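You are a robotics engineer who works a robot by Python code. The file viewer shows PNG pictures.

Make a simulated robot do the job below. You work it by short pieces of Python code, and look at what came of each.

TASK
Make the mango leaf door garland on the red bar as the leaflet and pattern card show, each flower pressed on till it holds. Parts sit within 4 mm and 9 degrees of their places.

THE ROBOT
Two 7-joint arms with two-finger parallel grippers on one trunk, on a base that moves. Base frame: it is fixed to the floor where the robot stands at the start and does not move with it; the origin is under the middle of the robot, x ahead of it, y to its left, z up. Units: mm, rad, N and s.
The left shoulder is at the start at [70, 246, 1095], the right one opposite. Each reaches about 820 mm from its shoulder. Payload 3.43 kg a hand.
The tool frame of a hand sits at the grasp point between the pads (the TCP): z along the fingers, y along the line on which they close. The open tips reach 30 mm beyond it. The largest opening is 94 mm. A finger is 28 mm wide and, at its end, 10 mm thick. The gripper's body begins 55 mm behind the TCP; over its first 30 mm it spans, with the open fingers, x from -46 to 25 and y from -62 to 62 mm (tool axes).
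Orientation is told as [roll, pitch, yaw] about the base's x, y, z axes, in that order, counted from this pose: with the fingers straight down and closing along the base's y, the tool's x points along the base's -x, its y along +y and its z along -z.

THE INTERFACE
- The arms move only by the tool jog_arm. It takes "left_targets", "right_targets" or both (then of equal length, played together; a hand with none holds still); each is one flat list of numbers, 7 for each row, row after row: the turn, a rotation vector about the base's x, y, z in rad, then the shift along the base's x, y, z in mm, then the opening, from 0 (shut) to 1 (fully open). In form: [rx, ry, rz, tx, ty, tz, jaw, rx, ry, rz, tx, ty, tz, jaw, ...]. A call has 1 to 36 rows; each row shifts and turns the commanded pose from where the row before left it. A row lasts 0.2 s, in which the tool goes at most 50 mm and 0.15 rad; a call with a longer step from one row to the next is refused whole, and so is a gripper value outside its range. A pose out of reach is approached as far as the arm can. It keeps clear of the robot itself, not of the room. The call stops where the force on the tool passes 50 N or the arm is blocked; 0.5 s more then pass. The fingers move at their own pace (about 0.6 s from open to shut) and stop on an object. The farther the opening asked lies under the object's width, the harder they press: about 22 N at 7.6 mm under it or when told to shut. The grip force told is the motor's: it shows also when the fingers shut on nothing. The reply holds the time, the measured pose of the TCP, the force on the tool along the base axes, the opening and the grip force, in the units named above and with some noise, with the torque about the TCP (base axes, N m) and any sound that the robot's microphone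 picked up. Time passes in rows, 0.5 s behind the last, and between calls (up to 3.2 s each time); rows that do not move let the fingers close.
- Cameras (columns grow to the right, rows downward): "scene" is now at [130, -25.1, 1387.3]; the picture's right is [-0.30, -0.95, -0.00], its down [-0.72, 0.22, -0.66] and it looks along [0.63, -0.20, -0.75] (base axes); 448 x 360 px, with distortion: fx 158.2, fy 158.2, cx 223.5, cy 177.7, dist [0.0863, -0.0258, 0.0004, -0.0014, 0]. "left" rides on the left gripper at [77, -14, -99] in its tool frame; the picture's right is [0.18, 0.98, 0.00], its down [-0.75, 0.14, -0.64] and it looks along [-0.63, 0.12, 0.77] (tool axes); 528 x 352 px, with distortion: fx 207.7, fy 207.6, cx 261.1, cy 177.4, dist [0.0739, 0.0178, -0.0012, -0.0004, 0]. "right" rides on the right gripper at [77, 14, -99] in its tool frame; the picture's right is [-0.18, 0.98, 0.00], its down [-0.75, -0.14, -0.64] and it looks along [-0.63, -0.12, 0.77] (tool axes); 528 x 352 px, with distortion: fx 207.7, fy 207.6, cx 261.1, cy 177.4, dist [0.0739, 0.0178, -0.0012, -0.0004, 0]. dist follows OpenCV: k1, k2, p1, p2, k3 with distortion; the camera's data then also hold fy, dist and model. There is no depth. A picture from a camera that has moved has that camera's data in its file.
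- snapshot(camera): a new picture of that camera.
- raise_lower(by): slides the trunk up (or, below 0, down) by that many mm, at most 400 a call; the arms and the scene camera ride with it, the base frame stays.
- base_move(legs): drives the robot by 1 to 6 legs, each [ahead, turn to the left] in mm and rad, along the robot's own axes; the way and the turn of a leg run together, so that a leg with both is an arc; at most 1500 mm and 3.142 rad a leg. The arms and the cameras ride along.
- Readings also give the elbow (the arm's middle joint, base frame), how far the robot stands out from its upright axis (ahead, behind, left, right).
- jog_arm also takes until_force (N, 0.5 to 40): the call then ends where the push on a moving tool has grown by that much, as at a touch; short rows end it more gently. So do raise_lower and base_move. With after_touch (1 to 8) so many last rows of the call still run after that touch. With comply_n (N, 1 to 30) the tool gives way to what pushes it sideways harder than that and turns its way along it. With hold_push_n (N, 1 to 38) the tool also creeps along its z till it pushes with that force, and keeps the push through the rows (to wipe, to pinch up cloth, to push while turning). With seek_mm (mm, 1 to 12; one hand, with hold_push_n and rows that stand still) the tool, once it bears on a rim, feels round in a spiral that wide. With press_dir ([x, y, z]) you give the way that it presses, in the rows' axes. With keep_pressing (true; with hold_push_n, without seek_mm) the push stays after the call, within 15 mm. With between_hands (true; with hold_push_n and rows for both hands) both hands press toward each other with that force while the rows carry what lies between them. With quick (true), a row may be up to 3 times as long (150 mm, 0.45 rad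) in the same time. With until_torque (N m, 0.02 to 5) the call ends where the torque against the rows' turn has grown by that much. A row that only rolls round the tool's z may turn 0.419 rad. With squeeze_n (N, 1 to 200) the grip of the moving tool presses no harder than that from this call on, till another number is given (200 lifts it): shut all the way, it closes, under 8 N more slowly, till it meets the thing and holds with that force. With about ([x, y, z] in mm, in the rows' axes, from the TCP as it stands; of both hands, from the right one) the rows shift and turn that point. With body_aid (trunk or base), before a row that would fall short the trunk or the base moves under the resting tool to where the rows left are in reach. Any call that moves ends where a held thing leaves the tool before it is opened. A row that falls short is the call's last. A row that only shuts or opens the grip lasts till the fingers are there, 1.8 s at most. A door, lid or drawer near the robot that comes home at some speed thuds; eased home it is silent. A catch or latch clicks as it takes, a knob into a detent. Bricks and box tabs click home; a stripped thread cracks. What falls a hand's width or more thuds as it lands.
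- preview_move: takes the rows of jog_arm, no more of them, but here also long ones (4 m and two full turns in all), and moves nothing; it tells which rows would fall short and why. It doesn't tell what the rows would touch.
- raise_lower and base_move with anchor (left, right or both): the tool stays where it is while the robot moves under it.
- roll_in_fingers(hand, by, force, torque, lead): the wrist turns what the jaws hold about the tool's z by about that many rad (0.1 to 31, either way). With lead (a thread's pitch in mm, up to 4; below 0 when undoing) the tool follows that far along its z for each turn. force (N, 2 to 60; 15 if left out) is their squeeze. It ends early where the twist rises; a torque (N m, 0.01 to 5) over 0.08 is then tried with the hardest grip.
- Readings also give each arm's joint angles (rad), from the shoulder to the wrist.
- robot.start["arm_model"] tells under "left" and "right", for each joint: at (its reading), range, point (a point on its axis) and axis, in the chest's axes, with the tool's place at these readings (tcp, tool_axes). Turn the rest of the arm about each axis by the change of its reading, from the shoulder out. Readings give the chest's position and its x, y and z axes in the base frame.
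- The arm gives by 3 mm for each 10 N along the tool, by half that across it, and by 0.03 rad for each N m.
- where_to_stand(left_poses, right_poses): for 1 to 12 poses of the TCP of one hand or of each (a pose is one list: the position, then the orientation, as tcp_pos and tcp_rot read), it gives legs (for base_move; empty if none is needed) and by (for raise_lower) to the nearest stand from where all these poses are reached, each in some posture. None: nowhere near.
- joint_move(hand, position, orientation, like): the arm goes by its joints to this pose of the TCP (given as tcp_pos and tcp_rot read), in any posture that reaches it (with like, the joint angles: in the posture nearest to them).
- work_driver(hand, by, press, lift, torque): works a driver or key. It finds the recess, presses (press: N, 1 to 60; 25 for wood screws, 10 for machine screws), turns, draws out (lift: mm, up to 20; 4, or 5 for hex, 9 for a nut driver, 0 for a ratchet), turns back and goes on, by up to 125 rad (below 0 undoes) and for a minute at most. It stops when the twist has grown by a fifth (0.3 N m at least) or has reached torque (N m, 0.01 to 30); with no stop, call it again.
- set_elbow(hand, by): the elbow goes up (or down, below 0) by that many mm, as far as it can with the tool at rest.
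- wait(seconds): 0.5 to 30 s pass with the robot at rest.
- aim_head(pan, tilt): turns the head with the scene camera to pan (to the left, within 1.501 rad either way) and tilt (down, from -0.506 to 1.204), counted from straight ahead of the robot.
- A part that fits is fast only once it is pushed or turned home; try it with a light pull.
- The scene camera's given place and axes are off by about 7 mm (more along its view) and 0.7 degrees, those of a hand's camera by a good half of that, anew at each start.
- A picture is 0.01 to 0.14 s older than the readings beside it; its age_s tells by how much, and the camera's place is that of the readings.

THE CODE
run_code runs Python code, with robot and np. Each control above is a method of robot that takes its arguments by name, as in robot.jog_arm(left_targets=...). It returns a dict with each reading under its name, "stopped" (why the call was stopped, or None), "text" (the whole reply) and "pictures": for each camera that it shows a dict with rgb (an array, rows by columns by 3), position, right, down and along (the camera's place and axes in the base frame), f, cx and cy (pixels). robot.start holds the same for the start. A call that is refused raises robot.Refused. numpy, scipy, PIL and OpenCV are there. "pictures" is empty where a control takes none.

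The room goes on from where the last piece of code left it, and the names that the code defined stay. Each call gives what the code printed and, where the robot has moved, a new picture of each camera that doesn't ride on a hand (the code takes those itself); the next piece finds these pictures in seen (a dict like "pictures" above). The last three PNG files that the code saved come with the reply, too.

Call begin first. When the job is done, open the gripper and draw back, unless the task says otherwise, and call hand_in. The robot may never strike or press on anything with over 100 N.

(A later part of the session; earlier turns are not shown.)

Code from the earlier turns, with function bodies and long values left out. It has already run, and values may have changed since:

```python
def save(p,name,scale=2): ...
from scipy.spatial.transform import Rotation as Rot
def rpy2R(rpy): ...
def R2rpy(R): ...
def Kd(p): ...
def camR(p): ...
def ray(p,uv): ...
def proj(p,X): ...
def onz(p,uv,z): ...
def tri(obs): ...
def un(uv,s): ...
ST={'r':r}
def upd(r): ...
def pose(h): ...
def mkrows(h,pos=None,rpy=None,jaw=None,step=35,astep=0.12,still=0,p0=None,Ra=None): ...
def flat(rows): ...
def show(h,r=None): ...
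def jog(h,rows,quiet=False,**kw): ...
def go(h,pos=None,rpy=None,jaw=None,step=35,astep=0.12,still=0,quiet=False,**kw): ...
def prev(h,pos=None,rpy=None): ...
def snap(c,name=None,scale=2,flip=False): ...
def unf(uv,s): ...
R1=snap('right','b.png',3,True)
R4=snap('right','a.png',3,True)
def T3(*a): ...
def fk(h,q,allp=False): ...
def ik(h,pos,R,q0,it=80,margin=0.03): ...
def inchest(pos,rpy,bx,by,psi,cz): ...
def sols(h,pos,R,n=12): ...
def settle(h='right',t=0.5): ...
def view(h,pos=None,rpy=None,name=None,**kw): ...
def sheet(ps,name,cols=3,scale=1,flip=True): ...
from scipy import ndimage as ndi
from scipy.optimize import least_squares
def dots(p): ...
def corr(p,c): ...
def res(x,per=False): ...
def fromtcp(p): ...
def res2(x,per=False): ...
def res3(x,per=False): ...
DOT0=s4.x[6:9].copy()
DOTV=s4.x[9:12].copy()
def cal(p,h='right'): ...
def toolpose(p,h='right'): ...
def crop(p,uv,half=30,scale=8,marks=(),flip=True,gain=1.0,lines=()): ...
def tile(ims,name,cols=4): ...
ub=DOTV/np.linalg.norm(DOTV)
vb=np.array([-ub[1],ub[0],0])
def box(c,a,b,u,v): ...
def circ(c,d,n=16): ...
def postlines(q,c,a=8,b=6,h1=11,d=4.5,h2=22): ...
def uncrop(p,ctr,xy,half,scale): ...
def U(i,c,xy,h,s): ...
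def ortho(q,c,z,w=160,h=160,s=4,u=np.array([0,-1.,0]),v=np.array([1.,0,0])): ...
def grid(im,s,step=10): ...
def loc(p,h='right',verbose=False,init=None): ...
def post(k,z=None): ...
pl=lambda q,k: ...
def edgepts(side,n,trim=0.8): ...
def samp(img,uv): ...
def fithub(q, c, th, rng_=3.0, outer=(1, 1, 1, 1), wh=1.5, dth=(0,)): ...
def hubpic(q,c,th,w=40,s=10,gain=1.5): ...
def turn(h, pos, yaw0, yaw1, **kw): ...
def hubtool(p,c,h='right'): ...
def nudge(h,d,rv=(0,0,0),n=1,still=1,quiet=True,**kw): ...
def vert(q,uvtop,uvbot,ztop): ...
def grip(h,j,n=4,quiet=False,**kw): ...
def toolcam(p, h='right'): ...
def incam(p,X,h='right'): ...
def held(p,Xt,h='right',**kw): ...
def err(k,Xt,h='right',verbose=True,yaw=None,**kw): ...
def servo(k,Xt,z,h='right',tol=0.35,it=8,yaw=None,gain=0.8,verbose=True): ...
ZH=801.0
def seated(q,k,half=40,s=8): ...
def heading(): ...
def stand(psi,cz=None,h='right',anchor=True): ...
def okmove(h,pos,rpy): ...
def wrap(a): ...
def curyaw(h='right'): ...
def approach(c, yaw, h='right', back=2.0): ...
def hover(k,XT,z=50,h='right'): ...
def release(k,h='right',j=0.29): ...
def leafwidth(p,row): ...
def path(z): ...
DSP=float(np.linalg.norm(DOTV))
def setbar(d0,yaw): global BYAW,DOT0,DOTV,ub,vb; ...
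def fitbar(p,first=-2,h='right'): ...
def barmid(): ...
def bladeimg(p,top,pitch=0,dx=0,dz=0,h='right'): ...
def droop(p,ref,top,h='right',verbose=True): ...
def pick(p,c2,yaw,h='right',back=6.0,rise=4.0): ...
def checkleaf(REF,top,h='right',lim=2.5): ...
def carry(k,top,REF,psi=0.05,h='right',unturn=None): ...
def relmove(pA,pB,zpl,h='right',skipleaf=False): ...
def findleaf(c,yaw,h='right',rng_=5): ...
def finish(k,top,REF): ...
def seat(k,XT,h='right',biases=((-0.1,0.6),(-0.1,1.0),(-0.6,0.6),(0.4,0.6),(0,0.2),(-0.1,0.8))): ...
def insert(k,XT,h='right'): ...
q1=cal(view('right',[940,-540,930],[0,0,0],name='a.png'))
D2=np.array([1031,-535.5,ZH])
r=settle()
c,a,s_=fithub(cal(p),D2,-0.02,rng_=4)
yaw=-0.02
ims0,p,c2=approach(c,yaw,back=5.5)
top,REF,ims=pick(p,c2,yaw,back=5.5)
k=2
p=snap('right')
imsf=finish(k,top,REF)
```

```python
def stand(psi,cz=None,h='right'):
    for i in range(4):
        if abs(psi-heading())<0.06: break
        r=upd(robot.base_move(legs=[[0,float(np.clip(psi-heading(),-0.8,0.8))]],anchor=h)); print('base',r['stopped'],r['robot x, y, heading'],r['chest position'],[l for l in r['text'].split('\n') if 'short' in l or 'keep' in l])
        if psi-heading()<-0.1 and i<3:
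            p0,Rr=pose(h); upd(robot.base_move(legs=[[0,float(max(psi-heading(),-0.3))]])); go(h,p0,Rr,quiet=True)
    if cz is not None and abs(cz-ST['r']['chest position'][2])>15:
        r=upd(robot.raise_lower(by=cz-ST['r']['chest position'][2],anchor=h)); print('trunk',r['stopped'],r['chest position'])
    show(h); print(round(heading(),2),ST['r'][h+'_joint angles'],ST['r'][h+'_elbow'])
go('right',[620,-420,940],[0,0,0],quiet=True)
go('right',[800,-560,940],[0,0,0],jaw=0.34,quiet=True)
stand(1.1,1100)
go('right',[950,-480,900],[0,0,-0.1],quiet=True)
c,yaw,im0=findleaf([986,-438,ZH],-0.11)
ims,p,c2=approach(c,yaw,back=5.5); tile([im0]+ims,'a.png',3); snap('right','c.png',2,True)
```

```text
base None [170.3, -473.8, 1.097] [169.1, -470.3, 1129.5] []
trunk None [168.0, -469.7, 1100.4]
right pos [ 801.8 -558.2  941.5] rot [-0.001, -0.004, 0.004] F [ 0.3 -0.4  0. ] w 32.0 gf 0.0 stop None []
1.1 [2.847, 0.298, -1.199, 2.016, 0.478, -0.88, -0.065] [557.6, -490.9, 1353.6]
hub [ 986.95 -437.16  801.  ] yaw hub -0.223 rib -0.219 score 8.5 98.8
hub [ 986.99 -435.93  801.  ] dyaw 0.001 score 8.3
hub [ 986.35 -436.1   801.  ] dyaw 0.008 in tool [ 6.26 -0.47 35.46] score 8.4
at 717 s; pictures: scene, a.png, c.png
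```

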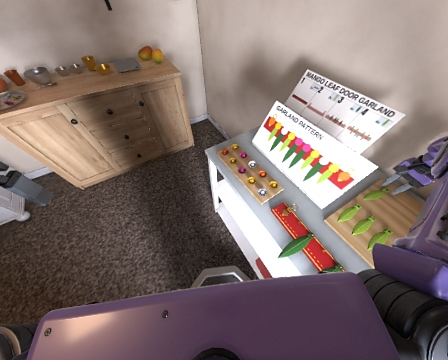

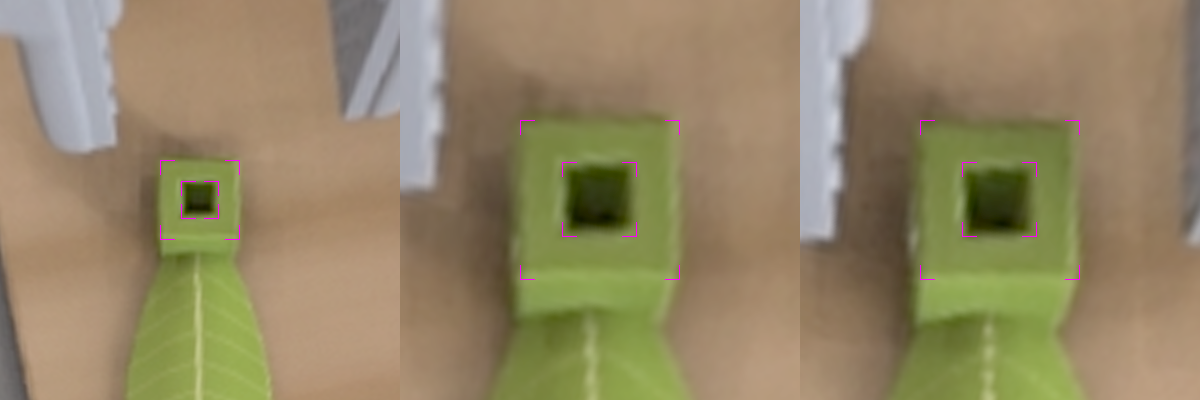

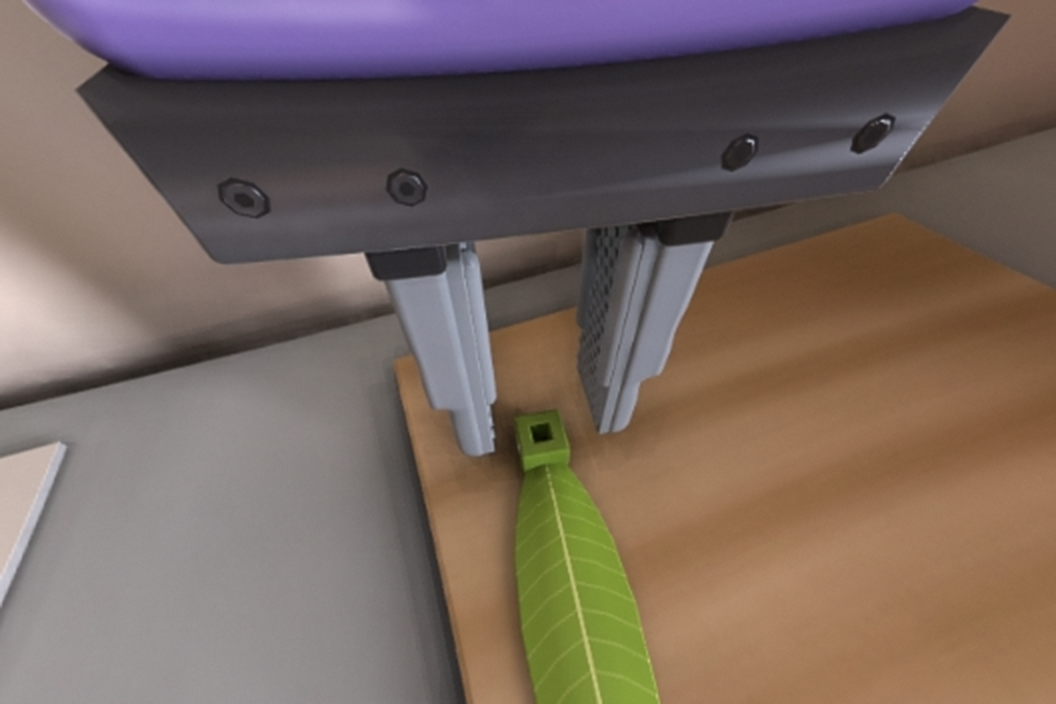

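```python
top,REF,ims=pick(p,c2,yaw,back=5.5)
k=1; pit=carry(k,top,REF,psi=0.5); XT=top-[0,0,10]
p=snap('right'); ims.append(hubpic(toolcam(p),top,0,gain=2))
imsf=finish(k,top,REF); tile(ims+imsf,'a.png',3)
```

```text
right pos [ 991.6 -438.1  819. ] rot [0.001, -0.007, -0.223] F [0.3 0.7 0.1] w 32.0 gf 0.0 stop stopped in row 12 (right hand): the force on the tool changed by as much as was asked; the commanded pose now lies on the row's line, as far along as the tool got []
touch [ 991.1 -437.3  819.3] [ 989.91 -435.86  821.39] [1.02, -0.35, 2.6]
at touch [ -3.6   -1.23 -20.3 ] 0.015
rel [ 2.79 -1.1   3.84 -1.92  0.21  9.88] 12 44
before closing [ -6.7    0.19 -24.14] 0.014
right pos [ 992.8 -439.5  822.5] rot [0.0, -0.006, -0.215] F [0.7 0.6 0.7] w 15.1 gf 21.7 stop None []
rel2 [ 0.24  0.72 -0.77 -0.23  0.3  -2.46] 35 52
top [ -6.94  -0.1  -23.37]
  leaf pitch(deg, - is droop) -0.02 dx -0.00 ncc 0.98
  leaf pitch(deg, - is droop) -0.06 dx 0.00 ncc 0.98
  leaf pitch(deg, - is droop) 0.02 dx -0.00 ncc 0.97
  leaf pitch(deg, - is droop) -0.03 dx -0.02 ncc 0.96
base None [169.8, -468.9, 0.615] [169.2, -469.6, 1102.2] ['cut short: leg 1']
trunk None [168.7, -469.8, 1128.3]
right pos [ 739.  -599.4  981.8] rot [-0.005, 0.005, -0.061] F [ 1.5 -0.5 -0.4] w 15.1 gf 21.4 stop None []
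0.5 [2.595, -0.229, -0.574, 1.953, 0.881, -1.065, 0.031] [474.2, -526.0, 1360.4]
  leaf pitch(deg, - is droop) 0.09 dx -0.05 ncc 0.96
  leaf pitch(deg, - is droop) 0.05 dx -0.05 ncc 0.94
right pos [ 596.5 -345.7  871.5] rot [0.005, -0.003, -0.063] F [-0.5 -0.8 -0.1] w 15.1 gf 21.7 stop None []
[2.512, -0.26, 0.293, 1.957, 0.213, -0.588, 1.047]
  leaf pitch(deg, - is droop) -0.06 dx -0.04 ncc 0.94
  off u,v,z [-1.29  2.96 43.79] ang(mrad) [ 8. -2.  1.] n 10 fit [-0.3 -0.4 -1.   0.1] F [-0.5, -0.8, -0.1]
  off u,v,z [-1.15 -0.1  24.75] ang(mrad) [ 7. -1.  1.] n 11 fit [ 0.4  0.3 -0.4 -1.5] F [0.1, 0.1, -0.7]
  off u,v,z [ 0.22 -0.39 24.41] ang(mrad) [ 7. -0.  1.] n 11 fit [ 0.7 -0.7 -0.2  0.4] F [-0.2, 0.4, -0.8]
  off u,v,z [ 0.81 -1.18 12.35] ang(mrad) [ 9. -0.  1.] n 11 fit [ 0.3 -0.  -0.6  0.8] F [0.0, 2.4, 0.6]
  off u,v,z [ 0.31 -0.58 12.34] ang(mrad) [ 9. -0.  1.] n 11 fit [ 0.3 -0.  -0.6  0.7] F [0.0, 2.4, 0.6]
  off u,v,z [ 0.25 -0.1  11.03] ang(mrad) [6. 0. 2.] n 11 fit [ 0.  -0.4  0.7 -2.1] F [-0.2, -0.2, -0.4]
  off u,v,z [-1.16  0.58 11.87] ang(mrad) [ 7. -2.  1.] n 11 fit [-0.1 -0.7  0.4  0. ] F [1.1, -0.2, -0.6]
  off u,v,z [-1.25  0.97 11.05] ang(mrad) [7. 1. 2.] n 11 fit [ 0.7 -0.9 -0.4 -2.3] F [-1.8, -0.2, 0.5]
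  off u,v,z [-0.75  0.96 11.62] ang(mrad) [8. 1. 2.] n 11 fit [ 0.6 -0.3 -0.1  0.2] F [-2.1, 0.5, -0.1]
  off u,v,z [-0.55  0.98 11.89] ang(mrad) [7. 1. 2.] n 11 fit [ 0.7 -0.3 -0.1  0.3] F [-1.3, 0.5, -0.6]
right pos [ 595.3 -348.1  836.8] rot [0.006, 0.001, -0.064] F [-0.9  2.6  0.7] w 15.1 gf 22.1 stop stopped in row 6 (right hand): the force on the tool changed by as much as was asked; the commanded pose now lies on the row's line, as far along as the tool got []
  off u,v,z [-0.01  0.64 10.21] ang(mrad) [ 9. -1.  2.] n 11 fit [ 0.2 -0.7  0.8  0.1] F [-0.3, 1.7, 0.6]
on the shoulder
  off u,v,z [ 0.24  0.75 10.78] ang(mrad) [ 7. -1.  2.] n 11 fit [-0.4 -0.9  0.7 -1.3] F [-0.6, 0.1, -0.1]
  off u,v,z [-0.92  0.93 11.74] ang(mrad) [6. 0. 2.] n 11 fit [ 0.4 -0.2 -0.2 -0.6] F [0.0, -0.3, -0.4]
  off u,v,z [-0.91  0.24  1.1 ] ang(mrad) [ 7. -1.  2.] n 10 fit [-0.  -0.4  0.7 -0.8] F [-0.1, -1.4, 0.4]
  off u,v,z [-0.92  0.22  0.76] ang(mrad) [ 7. -2.  2.] n 10 fit [-0.  -0.4  0.7 -0.8] F [0.2, -1.3, 4.8]
inserted True
  leaf pitch(deg, - is droop) -0.23 dx -0.04 ncc 0.86
loc [ 1.23 -0.15 -0.78  2.97 -0.18 -1.94] 11 11 0.13
at 765 s; pictures: scene, b.png, a.png
```

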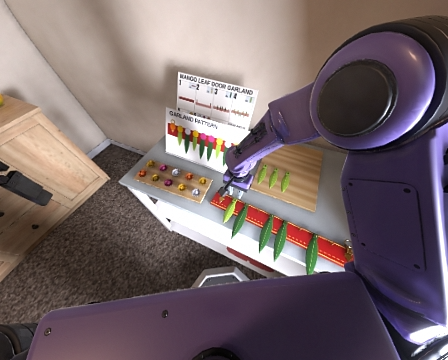

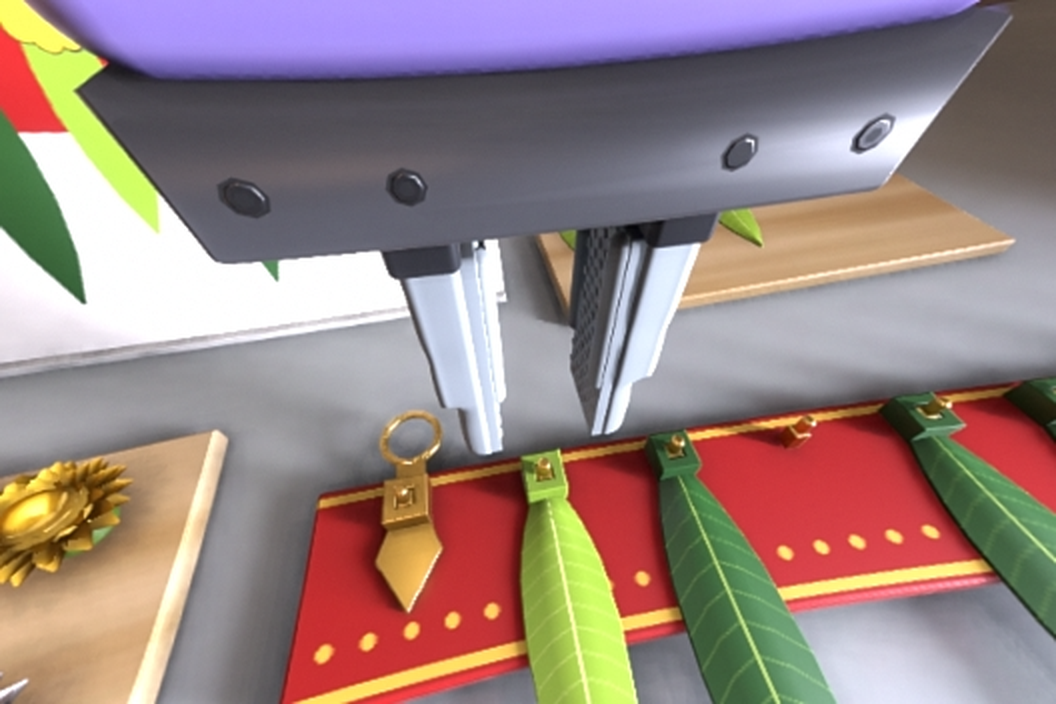

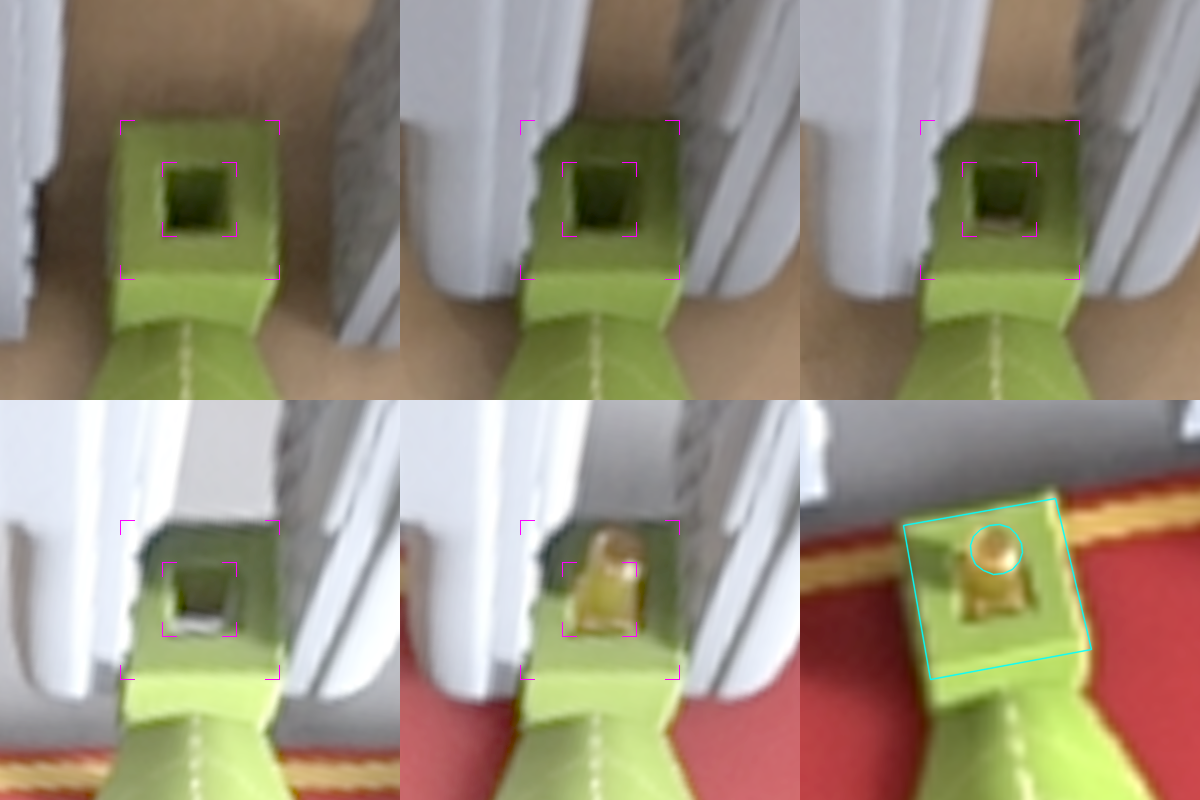

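```python
def dots(p):
    im=p['rgb'].astype(float); Rr,G,B_=im[...,0],im[...,1],im[...,2]
    red=(Rr>70)&(G<0.5*Rr)&(B_<0.55*Rr)
    yel=(Rr>120)&(G>0.55*Rr)&(B_<0.85*G)&(Rr>G*0.98)
    lab,n=ndi.label(yel); out=[]
    for i,sl in enumerate(ndi.find_objects(lab)):
        if sl[0].start<3 or sl[1].start<3 or sl[0].stop>349 or sl[1].stop>525: continue
        m=lab==i+1; a=m.sum()
        if a<3 or a>170: continue
        d2=ndi.binary_dilation(m,iterations=2); ring=ndi.binary_dilation(m,iterations=3)&~d2
        if red[ring].mean()<0.72: continue
        g0=np.median(G[ring&red]); w=np.clip(G-g0,0,None)*d2*(Rr>G)
        yy,xx=np.nonzero(d2); ww=w[yy,xx]
        out.append([(xx*ww).sum()/ww.sum(),(yy*ww).sum()/ww.sum()])
    return np.array(out)
def loc(p,h='right',verbose=False,init=None):
    q=cal(p,h); d=dots(p)
    if len(d)<2: print('few dots',len(d)); return None
    off=np.zeros(3) if init is None else init
    X=onz(q,d,DOT0[2])+off
    u=(X-DOT0)@ub/DSP; v=(X-DOT0)@vb
    ok=(np.abs(v)<6)&(u>-3)&(u<40); d=d[ok];u=u[ok]
    if len(d)<2: print('few dots',len(d)); return None
    ph=np.angle(np.exp(2j*np.pi*u).sum())/(2*np.pi); k=np.round(u-ph)
    Xd=DOT0+np.outer(k,DOTV); Rc=camR(q)
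    def mk(x):
        o=dict(q); o['position']=q['position']+x[:3]; o['right'],o['down'],o['along']=(Rot.from_rotvec(x[3:]/1000).as_matrix()@Rc).T; return o
    w=np.ones(len(d),bool)
    for it in range(2):
        f=lambda x: np.r_[((proj(mk(x),Xd[w])-d[w])/0.12).ravel(),(x[:3]-off)/2,x[3:5]/1.5,x[5]/10]
        s=least_squares(f,np.r_[off,0,0,0],loss='soft_l1',f_scale=2)
        e=np.linalg.norm(proj(mk(s.x),Xd)-d,axis=1); w=e<0.5
    o=mk(s.x); o['fit']=s.x; o['n']=int(w.sum()); o['rms']=float(np.sqrt(np.mean(e[w]**2)))
    if verbose: print('loc',s.x,o['n'],len(d),round(o['rms'],2))
    return o
p=snap('right'); q=loc(p,verbose=True); print('card corner',onz(q,unf((505,299),2),781))
print('card TR',T3((cal(R1),(1508,920)),(cal(R4),(0,90))),onz(cal(R1),unf((1508,918),3),997))
go('right',[620,-420,930],[0,0,0],quiet=True)
go('right',[780,-470,910],[0,0,0],jaw=0.34,quiet=True)
c,yaw,im0=findleaf([822,-422,ZH],0.0)
ims,p,c2=approach(c,yaw,back=5.5); tile([im0]+ims,'a.png',3); snap('right','c.png',2,True); show('right')
```

```text
loc [ 1.22 -0.16 -0.77  3.01 -0.24 -1.94] 11 11 0.13
card corner [ 713.78 -355.52  781.  ]
card TR (array([ 837.2, -360. , 1017. ]), [46.4, 53.85]) [ 819.06 -341.81  997.  ]
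hub [ 824.03 -421.45  801.  ] yaw hub -0.036 rib -0.032 score 9.0 95.8
hub [ 823.49 -420.52  801.  ] dyaw -0.008 score 8.9
hub [ 824.6  -420.24  801.  ] dyaw -0.008 in tool [ 4.65 -0.11 35.26] score 8.9
right pos [ 828.8 -422.3  834.4] rot [0.0, 0.0, -0.03] F [-0.1  0.3 -0.8] w 32.3 gf 0.0 stop None []
at 771 s; pictures: scene, a.png, c.png
```

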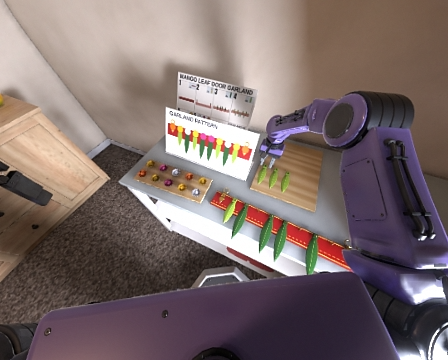

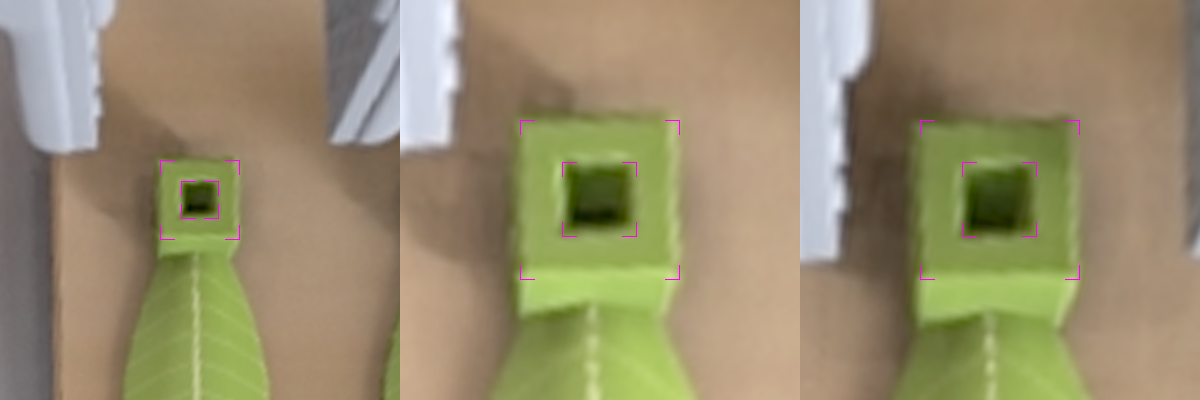

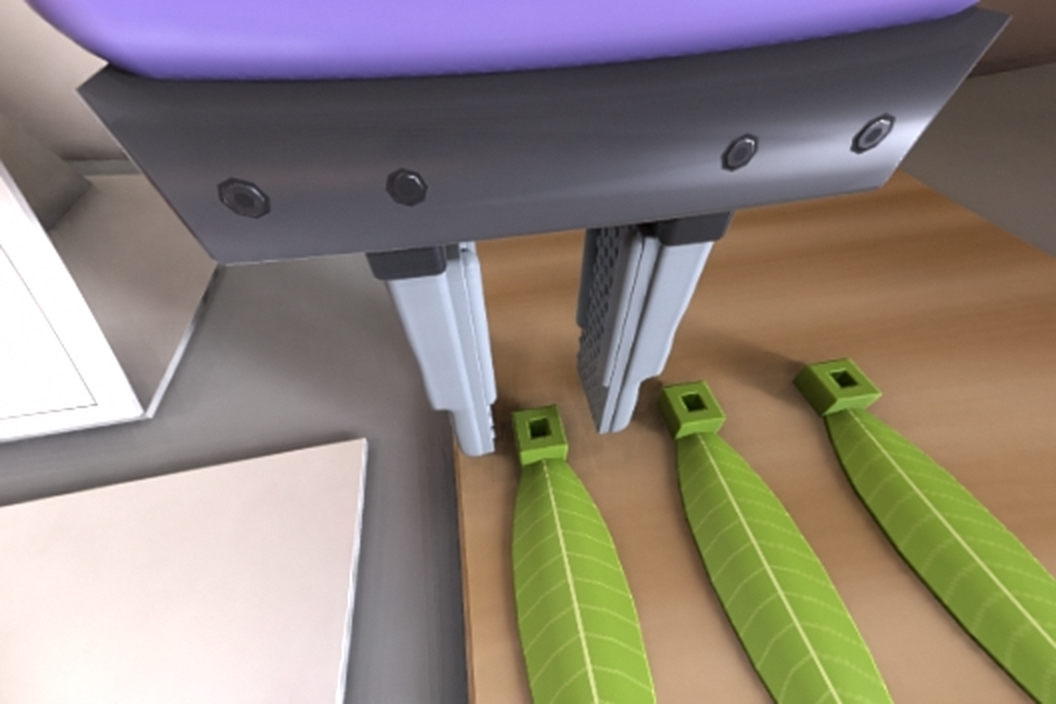

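```python
top,REF,ims=pick(p,c2,yaw,back=5.5)
nudge('right',[0,-4,10],still=0)
k=3; pit=carry(k,top,REF,psi=0.3); XT=top-[0,0,10]
p=snap('right','c.png',2,True); ims.append(hubpic(toolcam(p),top,0,gain=2))
imsf=finish(k,top,REF); tile(ims+imsf,'a.png',3)
```

```text
right pos [ 831.1 -421.8  819.8] rot [-0.001, 0.0, -0.033] F [1.3 0.6 1.1] w 32.3 gf 0.0 stop stopped in row 13 (right hand): the force on the tool changed by as much as was asked; the commanded pose now lies on the row's line, as far along as the tool got []
touch [ 830.9 -422.   819.1] [ 830.9  -420.74  820.94] [0.73, 0.06, 2.78]
at touch [ -7.     0.37 -20.3 ] 0.013
rel [-1.12 -0.84  4.14  8.66  5.44  9.88] 12 12
before closing [ -5.77   0.87 -24.44] -0.002
right pos [ 829.8 -422.4  824.1] rot [0.006, 0.005, -0.02] F [-0.8 -0.6 -0.4] w 15.2 gf 21.9 stop None []
rel2 [ 0.5  -0.06 -0.23 -1.69 -0.5  -1.03] 13 14
top [ -6.26  -0.1  -24.21]
  leaf pitch(deg, - is droop) 0.19 dx -0.01 ncc 0.99
  leaf pitch(deg, - is droop) 0.42 dx -0.03 ncc 0.99
  leaf pitch(deg, - is droop) 0.76 dx -0.07 ncc 0.98
  leaf pitch(deg, - is droop) 0.86 dx -0.06 ncc 0.97
base None [166.7, -468.8, 0.309] [168.7, -469.4, 1129.1] []
right pos [ 740.6 -596.4  984.2] rot [-0.001, -0.003, -0.063] F [ 0.6 -0.4 -0.3] w 15.2 gf 21.9 stop None []
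0.3 [2.648, 0.222, 0.026, 1.775, 0.005, -1.031, 0.733] [480.9, -695.2, 1365.4]
  leaf pitch(deg, - is droop) 1.21 dx -0.08 ncc 0.97
  leaf pitch(deg, - is droop) 1.30 dx -0.10 ncc 0.96
right pos [ 587.6 -458.7  874.4] rot [-0.001, -0.003, -0.063] F [-0.1 -0.2  0.3] w 15.2 gf 21.7 stop None []
[2.574, -0.19, 0.325, 2.1, 0.08, -0.518, 0.92]
  leaf pitch(deg, - is droop) 1.19 dx -0.09 ncc 0.97
  off u,v,z [ 2.37  0.76 46.14] ang(mrad) [ 2. -1.  1.] n 7 fit [ 0.2 -0.2 -0.5 -1. ] F [-0.1, -0.2, 0.3]
  off u,v,z [-0.62  0.64 24.21] ang(mrad) [ 1. -2.  2.] n 6 fit [ 0.9 -1.2  0.3 -1.3] F [-0.2, -0.7, 0.7]
  off u,v,z [-0.69 -0.18 23.98] ang(mrad) [ 1. -2.  2.] n 6 fit [ 0.1 -1.   0.6  0.7] F [0.2, -0.1, 0.6]
  off u,v,z [-0.85 -0.06 23.83] ang(mrad) [ 1. -2.  2.] n 6 fit [ 0.2 -1.   0.5  0.8] F [-0.2, 0.0, 0.5]
  off u,v,z [-0.31  0.2  23.8 ] ang(mrad) [ 1. -2.  2.] n 6 fit [ 0.1 -0.9  0.6  0.6] F [-0.3, -0.3, -0.2]
  off u,v,z [ 0.46  0.13 13.  ] ang(mrad) [ 2. -2.  2.] n 5 fit [ 0.2 -1.5 -0.7  0.2] F [-0.1, 0.0, -0.9]
  off u,v,z [-0.04  0.73 13.01] ang(mrad) [ 2. -2.  2.] n 5 fit [ 0.2 -1.5 -0.7  0.2] F [-0.1, 0.0, -0.9]
  off u,v,z [-0.17  0.62 12.05] ang(mrad) [ 2. -2.  2.] n 5 fit [ 1.  -1.  -0.6 -0.2] F [-0.3, 0.4, 0.0]
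  off u,v,z [-0.46  1.25 11.85] ang(mrad) [ 2. -2.  2.] n 5 fit [ 0.  -0.8  0.  -0.5] F [-0.4, -1.0, -0.3]
  off u,v,z [-0.58  1.23 11.77] ang(mrad) [ 2. -3.  2.] n 5 fit [ 0.1 -0.8  0.  -0.3] F [-0.5, 0.0, 0.3]
  off u,v,z [-0.65  0.3  11.59] ang(mrad) [ 2. -2.  2.] n 5 fit [ 0.8 -0.6  0.2  0.6] F [-0.3, -0.4, 0.1]
  off u,v,z [-0.46  0.24  0.34] ang(mrad) [ 3. -0.  2.] n 4 fit [ 0.1 -0.3  1.   0.2] F [0.7, -0.3, 1.7]
  off u,v,z [-0.54  0.24  0.23] ang(mrad) [ 3. -1.  2.] n 4 fit [-0.  -0.3  1.   0.1] F [0.4, -1.1, 3.6]
inserted True
  leaf pitch(deg, - is droop) 2.24 dx -0.27 ncc 0.77
loc [ 0.27  0.16 -1.16  3.73 -0.16 -1.21] 8 8 0.11
at 810 s; pictures: scene, c.png, b.png, a.png
```

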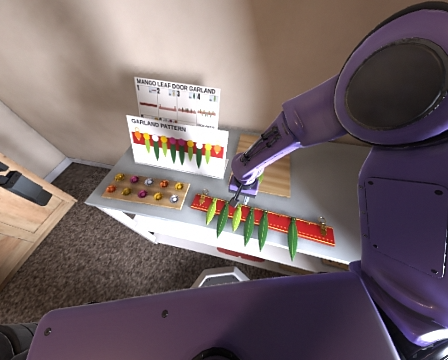

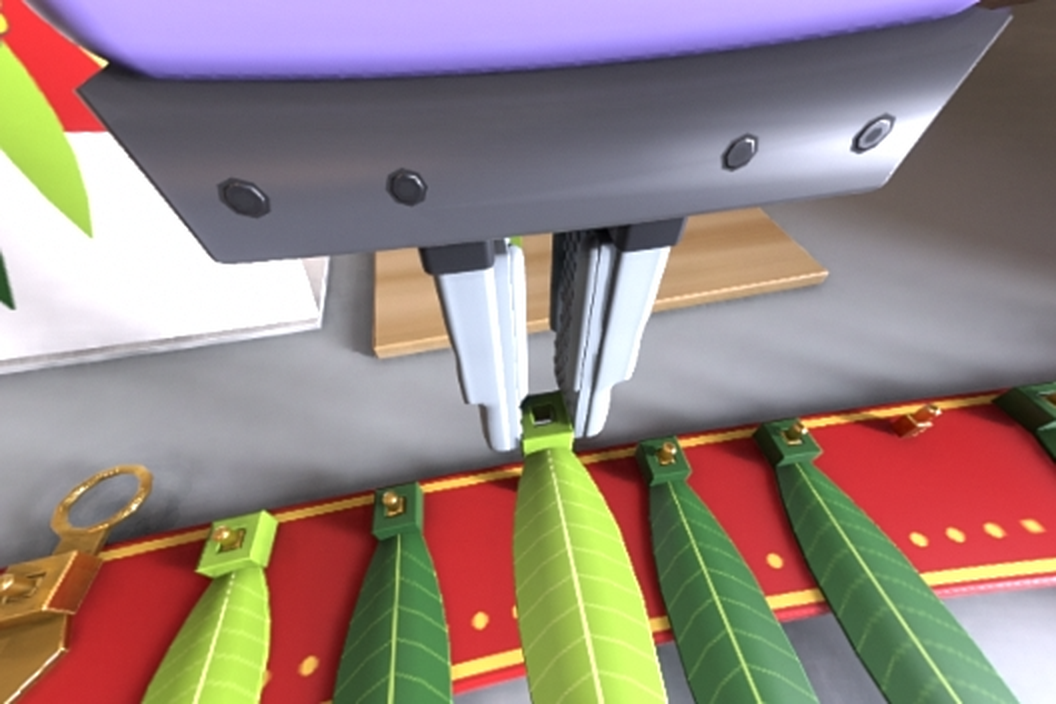

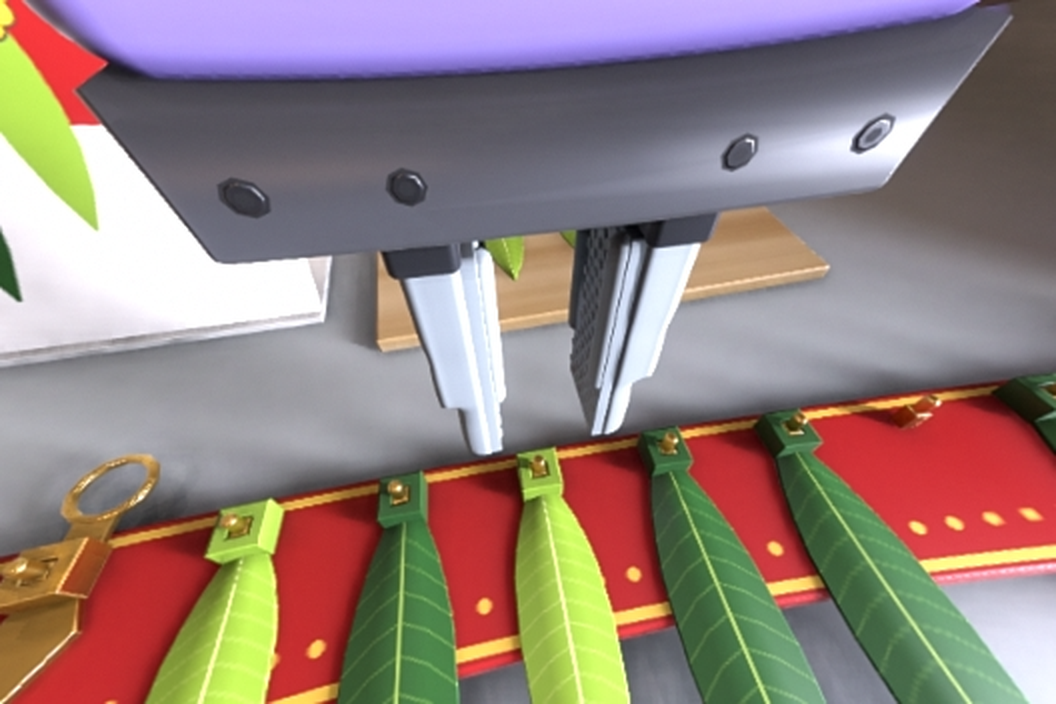

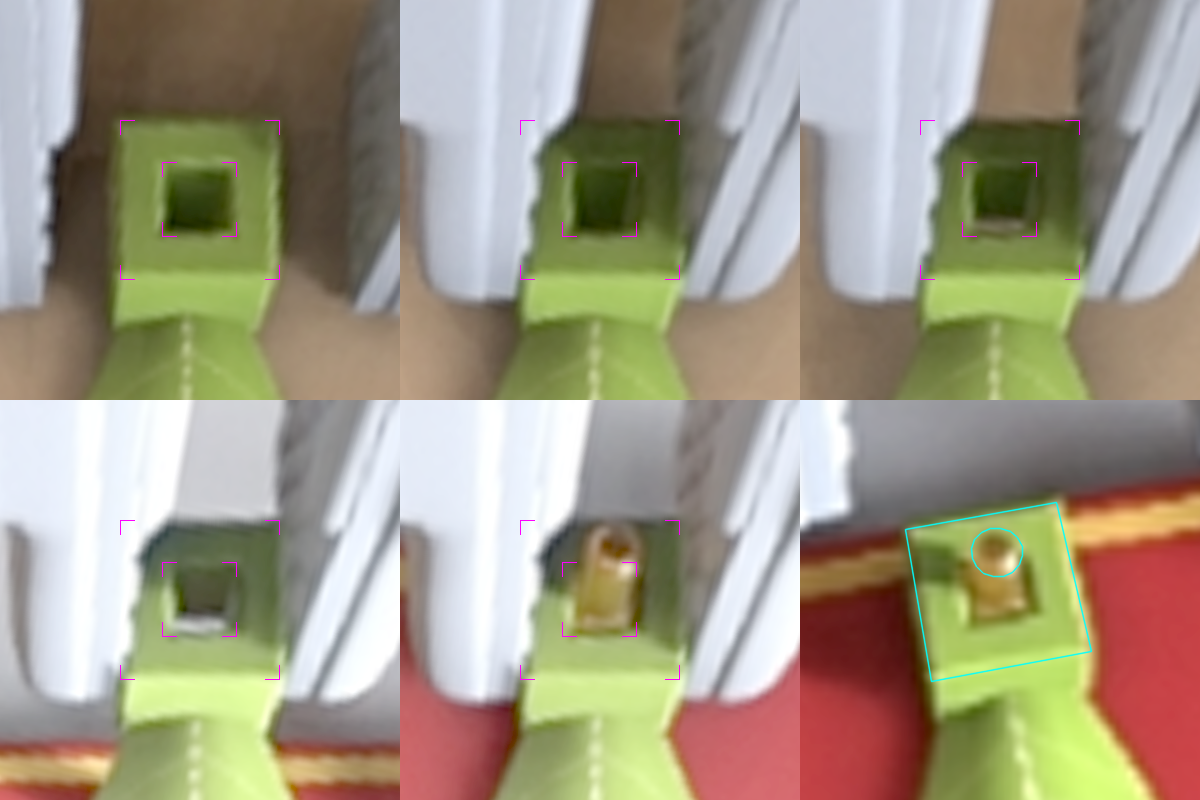

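```python
def doleaf(c0,k,psi_pick,psi_place):
    p0=pose('right')[0]; go('right',[p0[0]+30,p0[1],930],[0,0,0],quiet=True)
    go('right',[770,-540,915],[0,0,0],jaw=0.34,quiet=True); stand(psi_pick)
    c,yaw,im0=findleaf(c0,0.0)
    ims,p,c2=approach(c,yaw,back=5.5)
    top,REF,ims=pick(p,c2,yaw,back=5.5)
    if not 14.5<ST['r']['right_grip_width']<16: raise RuntimeError('odd grip')
    pit=carry(k,top,REF,psi=psi_place)
    p=snap('right','c.png',2,True); ims.append(hubpic(toolcam(p),top,0,gain=2))
    G_['top'],G_['REF']=top,REF
    imsf=finish(k,top,REF); tile(ims+imsf,'a.png',3)
G_={}
doleaf([823,-477,ZH],6,0.3,0.05)
```

```text
right pos [ 771.7 -538.2  913.8] rot [0.001, 0.006, 0.0] F [ 0.3  0.5 -0.6] w 32.1 gf 0.1 stop None []
0.3 [2.363, 0.129, 0.112, 1.569, 0.024, -0.955, 0.707] [535.1, -649.8, 1310.8]
hub [ 822.06 -475.64  801.  ] yaw hub -0.019 rib -0.035 score 8.8 115.3
hub [ 821.69 -475.9   801.  ] dyaw -0.009 score 8.8
hub [ 823.1  -476.02  801.  ] dyaw 0.016 in tool [ 4.53  1.5  33.69] score 8.7
right pos [ 827.5 -475.9  820.1] rot [-0.006, -0.003, -0.036] F [ 1.  -0.2  0.1] w 32.1 gf 0.1 stop stopped in row 13 (right hand): the force on the tool changed by as much as was asked; the commanded pose now lies on the row's line, as far along as the tool got []
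touch [ 827.7 -476.6  819.4] [ 827.18 -476.61  820.16] [0.53, -1.79, 2.55]
at touch [ -5.21  -0.17 -20.3 ] 0.022
rel [-1.15  1.22  4.46  1.31 -3.25 16.49] 49 54
before closing [ -4.14  -1.4  -24.76] 0.005
right pos [ 827.7 -475.3  823.9] rot [-0.004, 0.0, -0.02] F [ 0.6 -1.4 -0.4] w 15.5 gf 22.0 stop None []
rel2 [ 0.42 -0.7  -0.69 10.69  0.45  2.07] 48 49
top [ -4.56  -0.1  -24.07]
  leaf pitch(deg, - is droop) 0.02 dx -0.01 ncc 0.99
  leaf pitch(deg, - is droop) -0.01 dx -0.01 ncc 0.98
  leaf pitch(deg, - is droop) 0.06 dx -0.01 ncc 0.97
  leaf pitch(deg, - is droop) 0.08 dx -0.00 ncc 0.95
base None [165.1, -476.7, 0.057] [170.1, -469.0, 1128.9] []
right pos [ 741.8 -595.2  987.2] rot [-0.002, 0.001, -0.062] F [-0.4  0.6 -0.3] w 15.5 gf 21.7 stop None []
0.06 [2.443, 0.005, 0.253, 1.463, 0.124, -1.183, 0.74] [458.5, -693.8, 1328.9]
  leaf pitch(deg, - is droop) 0.24 dx -0.02 ncc 0.95
  leaf pitch(deg, - is droop) 0.30 dx -0.04 ncc 0.95
right pos [ 576.6 -617.9  872.7] rot [0.004, 0.001, -0.07] F [-0.3  0.2 -0.2] w 15.5 gf 22.2 stop None []
[2.581, -0.044, 0.216, 2.18, -0.065, -0.473, 0.62]
  leaf pitch(deg, - is droop) -1.31 dx 0.06 ncc 0.71
  off u,v,z [ 1.62  1.45 45.6 ] ang(mrad) [ 7.  0. -4.] n 10 fit [ 0.3 -0.4  0.2 -0.2] F [-0.3, 0.2, -0.2]
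  off u,v,z [-0.27  0.52 23.59] ang(mrad) [ 4.  0. -3.] n 9 fit [-0.8  0.3  0.1  0.9] F [-0.7, -0.3, -0.2]
  off u,v,z [-0.44  0.74 24.41] ang(mrad) [ 4. -3. -3.] n 9 fit [ 0.8 -0.3 -0.6 -0.4] F [0.9, 0.1, 0.3]
  off u,v,z [ 0.43 -0.06 24.33] ang(mrad) [ 4.  0. -3.] n 9 fit [-0.1  0.2 -1.1 -0. ] F [-0.3, -0.2, -0.1]
  off u,v,z [ 0.62 -1.16 12.82] ang(mrad) [ 5. -1. -3.] n 9 fit [-1.   0.3 -0.4  0.7] F [0.6, 0.4, 0.2]
  off u,v,z [ 0.11 -0.56 12.82] ang(mrad) [ 5. -1. -3.] n 9 fit [-1.   0.3 -0.4  0.7] F [0.6, 0.4, 0.2]
  off u,v,z [-0.07  0.33 12.69] ang(mrad) [ 4.  1. -2.] n 8 fit [-0.2 -0.4 -0.2  0.6] F [-0.7, 0.8, -0.7]
  off u,v,z [-0.18  1.08 11.54] ang(mrad) [ 4.  0. -2.] n 8 fit [-0.6  0.3  0.1 -0.8] F [-2.0, -0.4, -0.4]
  off u,v,z [-0.22  1.08 11.5 ] ang(mrad) [ 5. -1. -3.] n 8 fit [-0.6  0.2  0.1 -0.6] F [-0.8, -0.2, 1.2]
  off u,v,z [-1.36  0.29 11.34] ang(mrad) [ 5. -1. -3.] n 8 fit [ 0.  -0.4  0.4 -0.7] F [0.6, -0.2, -0.3]
  off u,v,z [-0.58  0.29 12.1 ] ang(mrad) [ 5. -0. -2.] n 8 fit [-0.5 -0.1 -1.5 -0.1] F [-0.3, -0.3, -0.1]
  off u,v,z [-0.46  0.23  0.73] ang(mrad) [ 4. -1. -3.] n 8 fit [-0.9 -0.5  0.8 -0.5] F [0.9, -0.1, 0.5]
  off u,v,z [-0.53  0.21  0.58] ang(mrad) [ 3.  1. -2.] n 8 fit [-0.9 -0.6  0.8 -0.5] F [0.4, -0.2, 2.8]
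inserted True
  leaf pitch(deg, - is droop) -1.74 dx 0.07 ncc 0.63
loc [ 0.08 -0.53 -0.26  1.36 -0.09 -1.11] 11 11 0.09
at 855 s; pictures: scene, c.png, b.png, a.png
```

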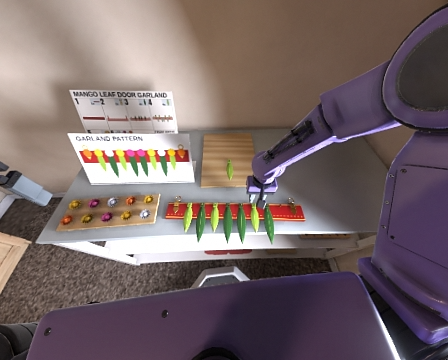

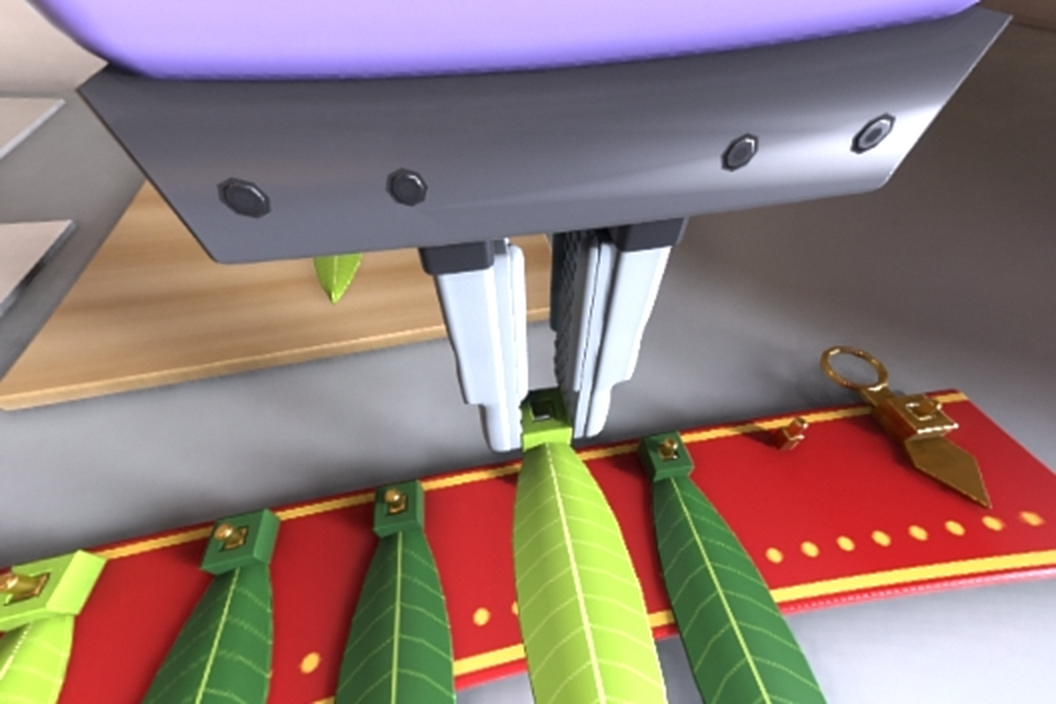

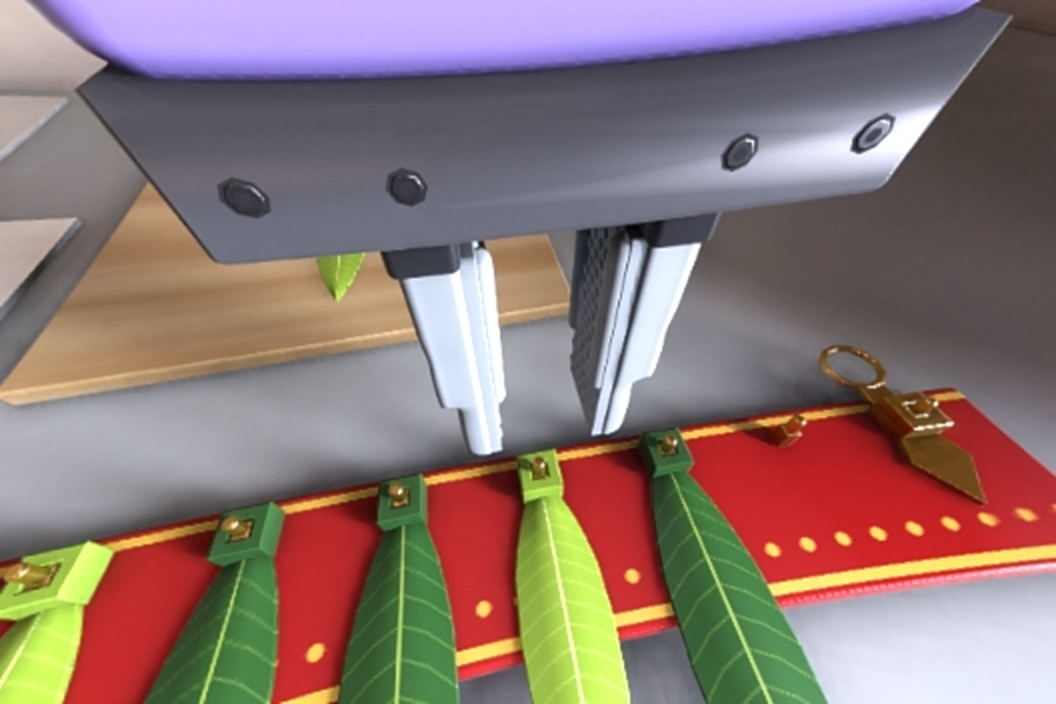

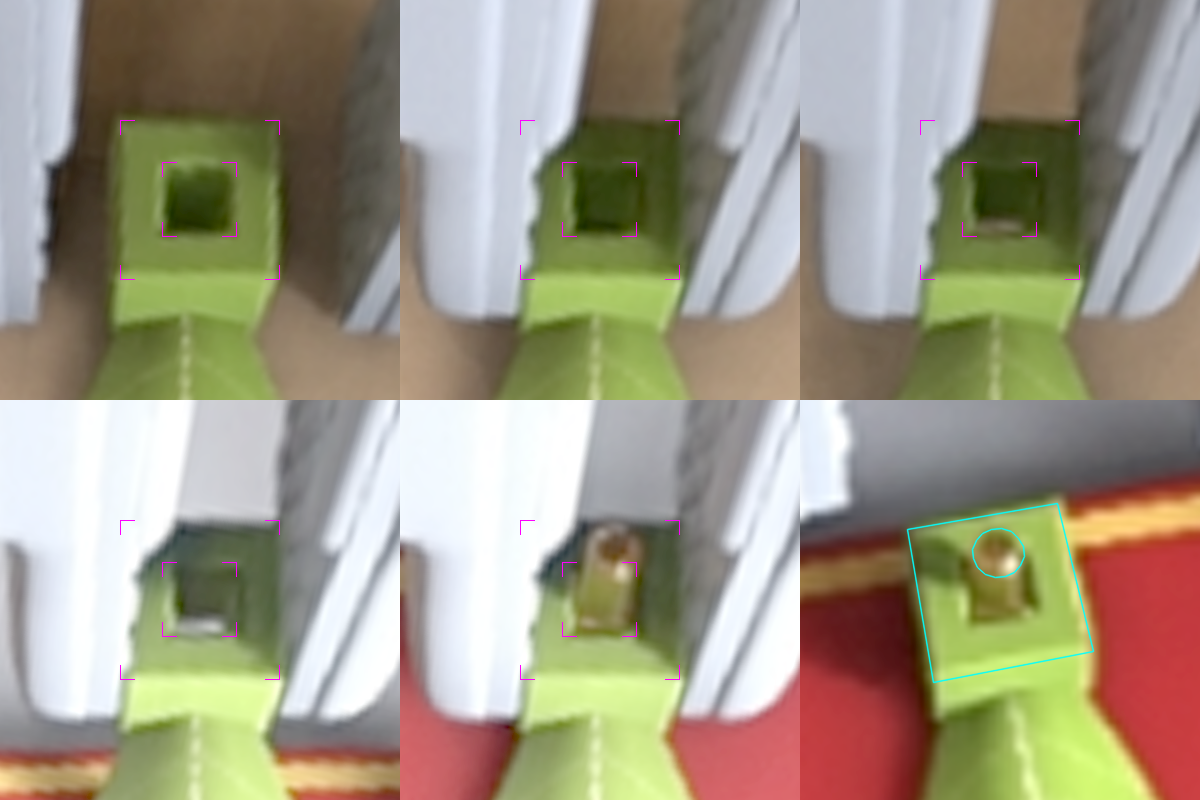

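```python
def checkleaf(REF,top,h='right',lim=4.0):
    a,dx,ncc=droop(snap(h),REF,top,h)
    if abs(a)>lim or ncc<0.4 or abs(dx)>1: raise RuntimeError('leaf moved in the fingers')
    return a
doleaf([822,-531,ZH],8,0.22,0.0)
```

```text
base None [168.6, -469.7, 0.216] [166.6, -469.7, 1128.6] []
right pos [ 770.1 -540.4  913.8] rot [0.0, -0.002, -0.004] F [0.  0.5 0.1] w 32.0 gf 0.1 stop None []
0.22 [2.304, 0.042, 0.173, 1.464, 0.058, -1.0, 0.714] [519.6, -651.3, 1299.1]
hub [ 821.21 -531.3   801.  ] yaw hub 0.011 rib -0.033 score 8.6 111.8
hub [ 822.17 -530.48  801.  ] dyaw -0.01 score 8.8
hub [ 821.88 -530.74  801.  ] dyaw 0.001 in tool [ 5.55  0.27 35.79] score 8.6
right pos [ 825.6 -532.2  821.2] rot [-0.002, 0.0, -0.033] F [-0.3 -0.9  0.5] w 32.0 gf 0.0 stop stopped in row 14 (right hand): the force on the tool changed by as much as was asked; the commanded pose now lies on the row's line, as far along as the tool got []
touch [ 825.6 -532.1  821.2] [ 826.47 -530.65  820.84] [0.17, -0.48, 2.29]
at touch [ -4.57   0.56 -20.3 ] 0.005
rel [ 1.11  0.42  3.77 -1.21 -1.33  0.06] 69 80
before closing [ -5.73   0.22 -24.07] 0.017
right pos [ 827.5 -531.8  822.1] rot [-0.002, 0.0, -0.033] F [ 1.3 -0.4  0. ] w 15.2 gf 22.1 stop None []
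rel2 [-0.01  0.65 -0.22 -2.99  0.01 -1.01] 78 93
top [ -5.72  -0.1  -23.85]
  leaf pitch(deg, - is droop) 0.00 dx 0.00 ncc 0.99
  leaf pitch(deg, - is droop) 5.27 dx 4.62 ncc 0.17
Traceback (most recent call last):
  File "code83", line 6, in <module>
    doleaf([822,-531,ZH],8,0.22,0.0)
    ~~~~~~^^^^^^^^^^^^^^^^^^^^^^^^^^
  File "code82", line 9, in doleaf
    pit=carry(k,top,REF,psi=psi_place)
  File "code64", line 8, in carry
    nudge(h,[0,0,40],n=2,still=0); checkleaf(REF,top,h)
                                   ~~~~~~~~~^^^^^^^^^^^
  File "code83", line 4, in checkleaf
    if abs(a)>lim or ncc<0.4 or abs(dx)>1: raise RuntimeError('leaf moved in the fingers')
                                           ^^^^^^^^^^^^^^^^^^^^^^^^^^^^^^^^^^^^^^^^^^^^^^^
RuntimeError: leaf moved in the fingers
at 876 s; pictures: scene
```

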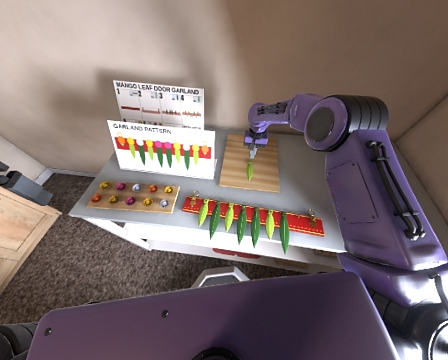

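```python
print(ST['r']['text']); p=snap('right','b.png',2,True)
```

```text
time: 876.1
left_tcp_pos: [404.7, -8.4, 1118.3]
left_tcp_rot: [-0.004, 0.013, 0.211]
left_force: [-0.3, 0.3, -0.4]
left_moment: [0.01, 0.02, 0.01]
left_grip_width: 93.9
left_grip_force: 0.0
left_joint angles: [1.555, 1.649, 2.166, 2.143, 0.065, -2.847, 1.859]
left_elbow: [122.2, 70.3, 1145.1]
right_tcp_pos: [829.1, -532.1, 871.0]
right_tcp_rot: [-0.002, 0.0, -0.033]
right_force: [0.5, -0.2, 0.2]
right_moment: [0.04, -0.01, 0.01]
right_grip_width: 0.2
right_grip_force: 15.6
right_joint angles: [2.023, 0.017, 0.166, 1.077, 0.112, -1.122, 0.724]
right_elbow: [556.2, -634.1, 1224.8]
right joints allow a turn about the tool's z of: [2.618, -4.189]
trunk travel left (down, up): [-709.0, 131.0]
robot x, y, heading: [168.6, -469.7, 0.216]
stands out: [687.0, 272.0, 603.0, 309.0]
chest position: [168.9, -468.9, 1128.5]
chest axes: [[0.9764, 0.216, -0.0004], [-0.216, 0.9764, -0.0001], [0.0004, 0.0002, 1.0]]
head pan, tilt: [-0.098, 0.951]
at 876 s; pictures: b.png
```

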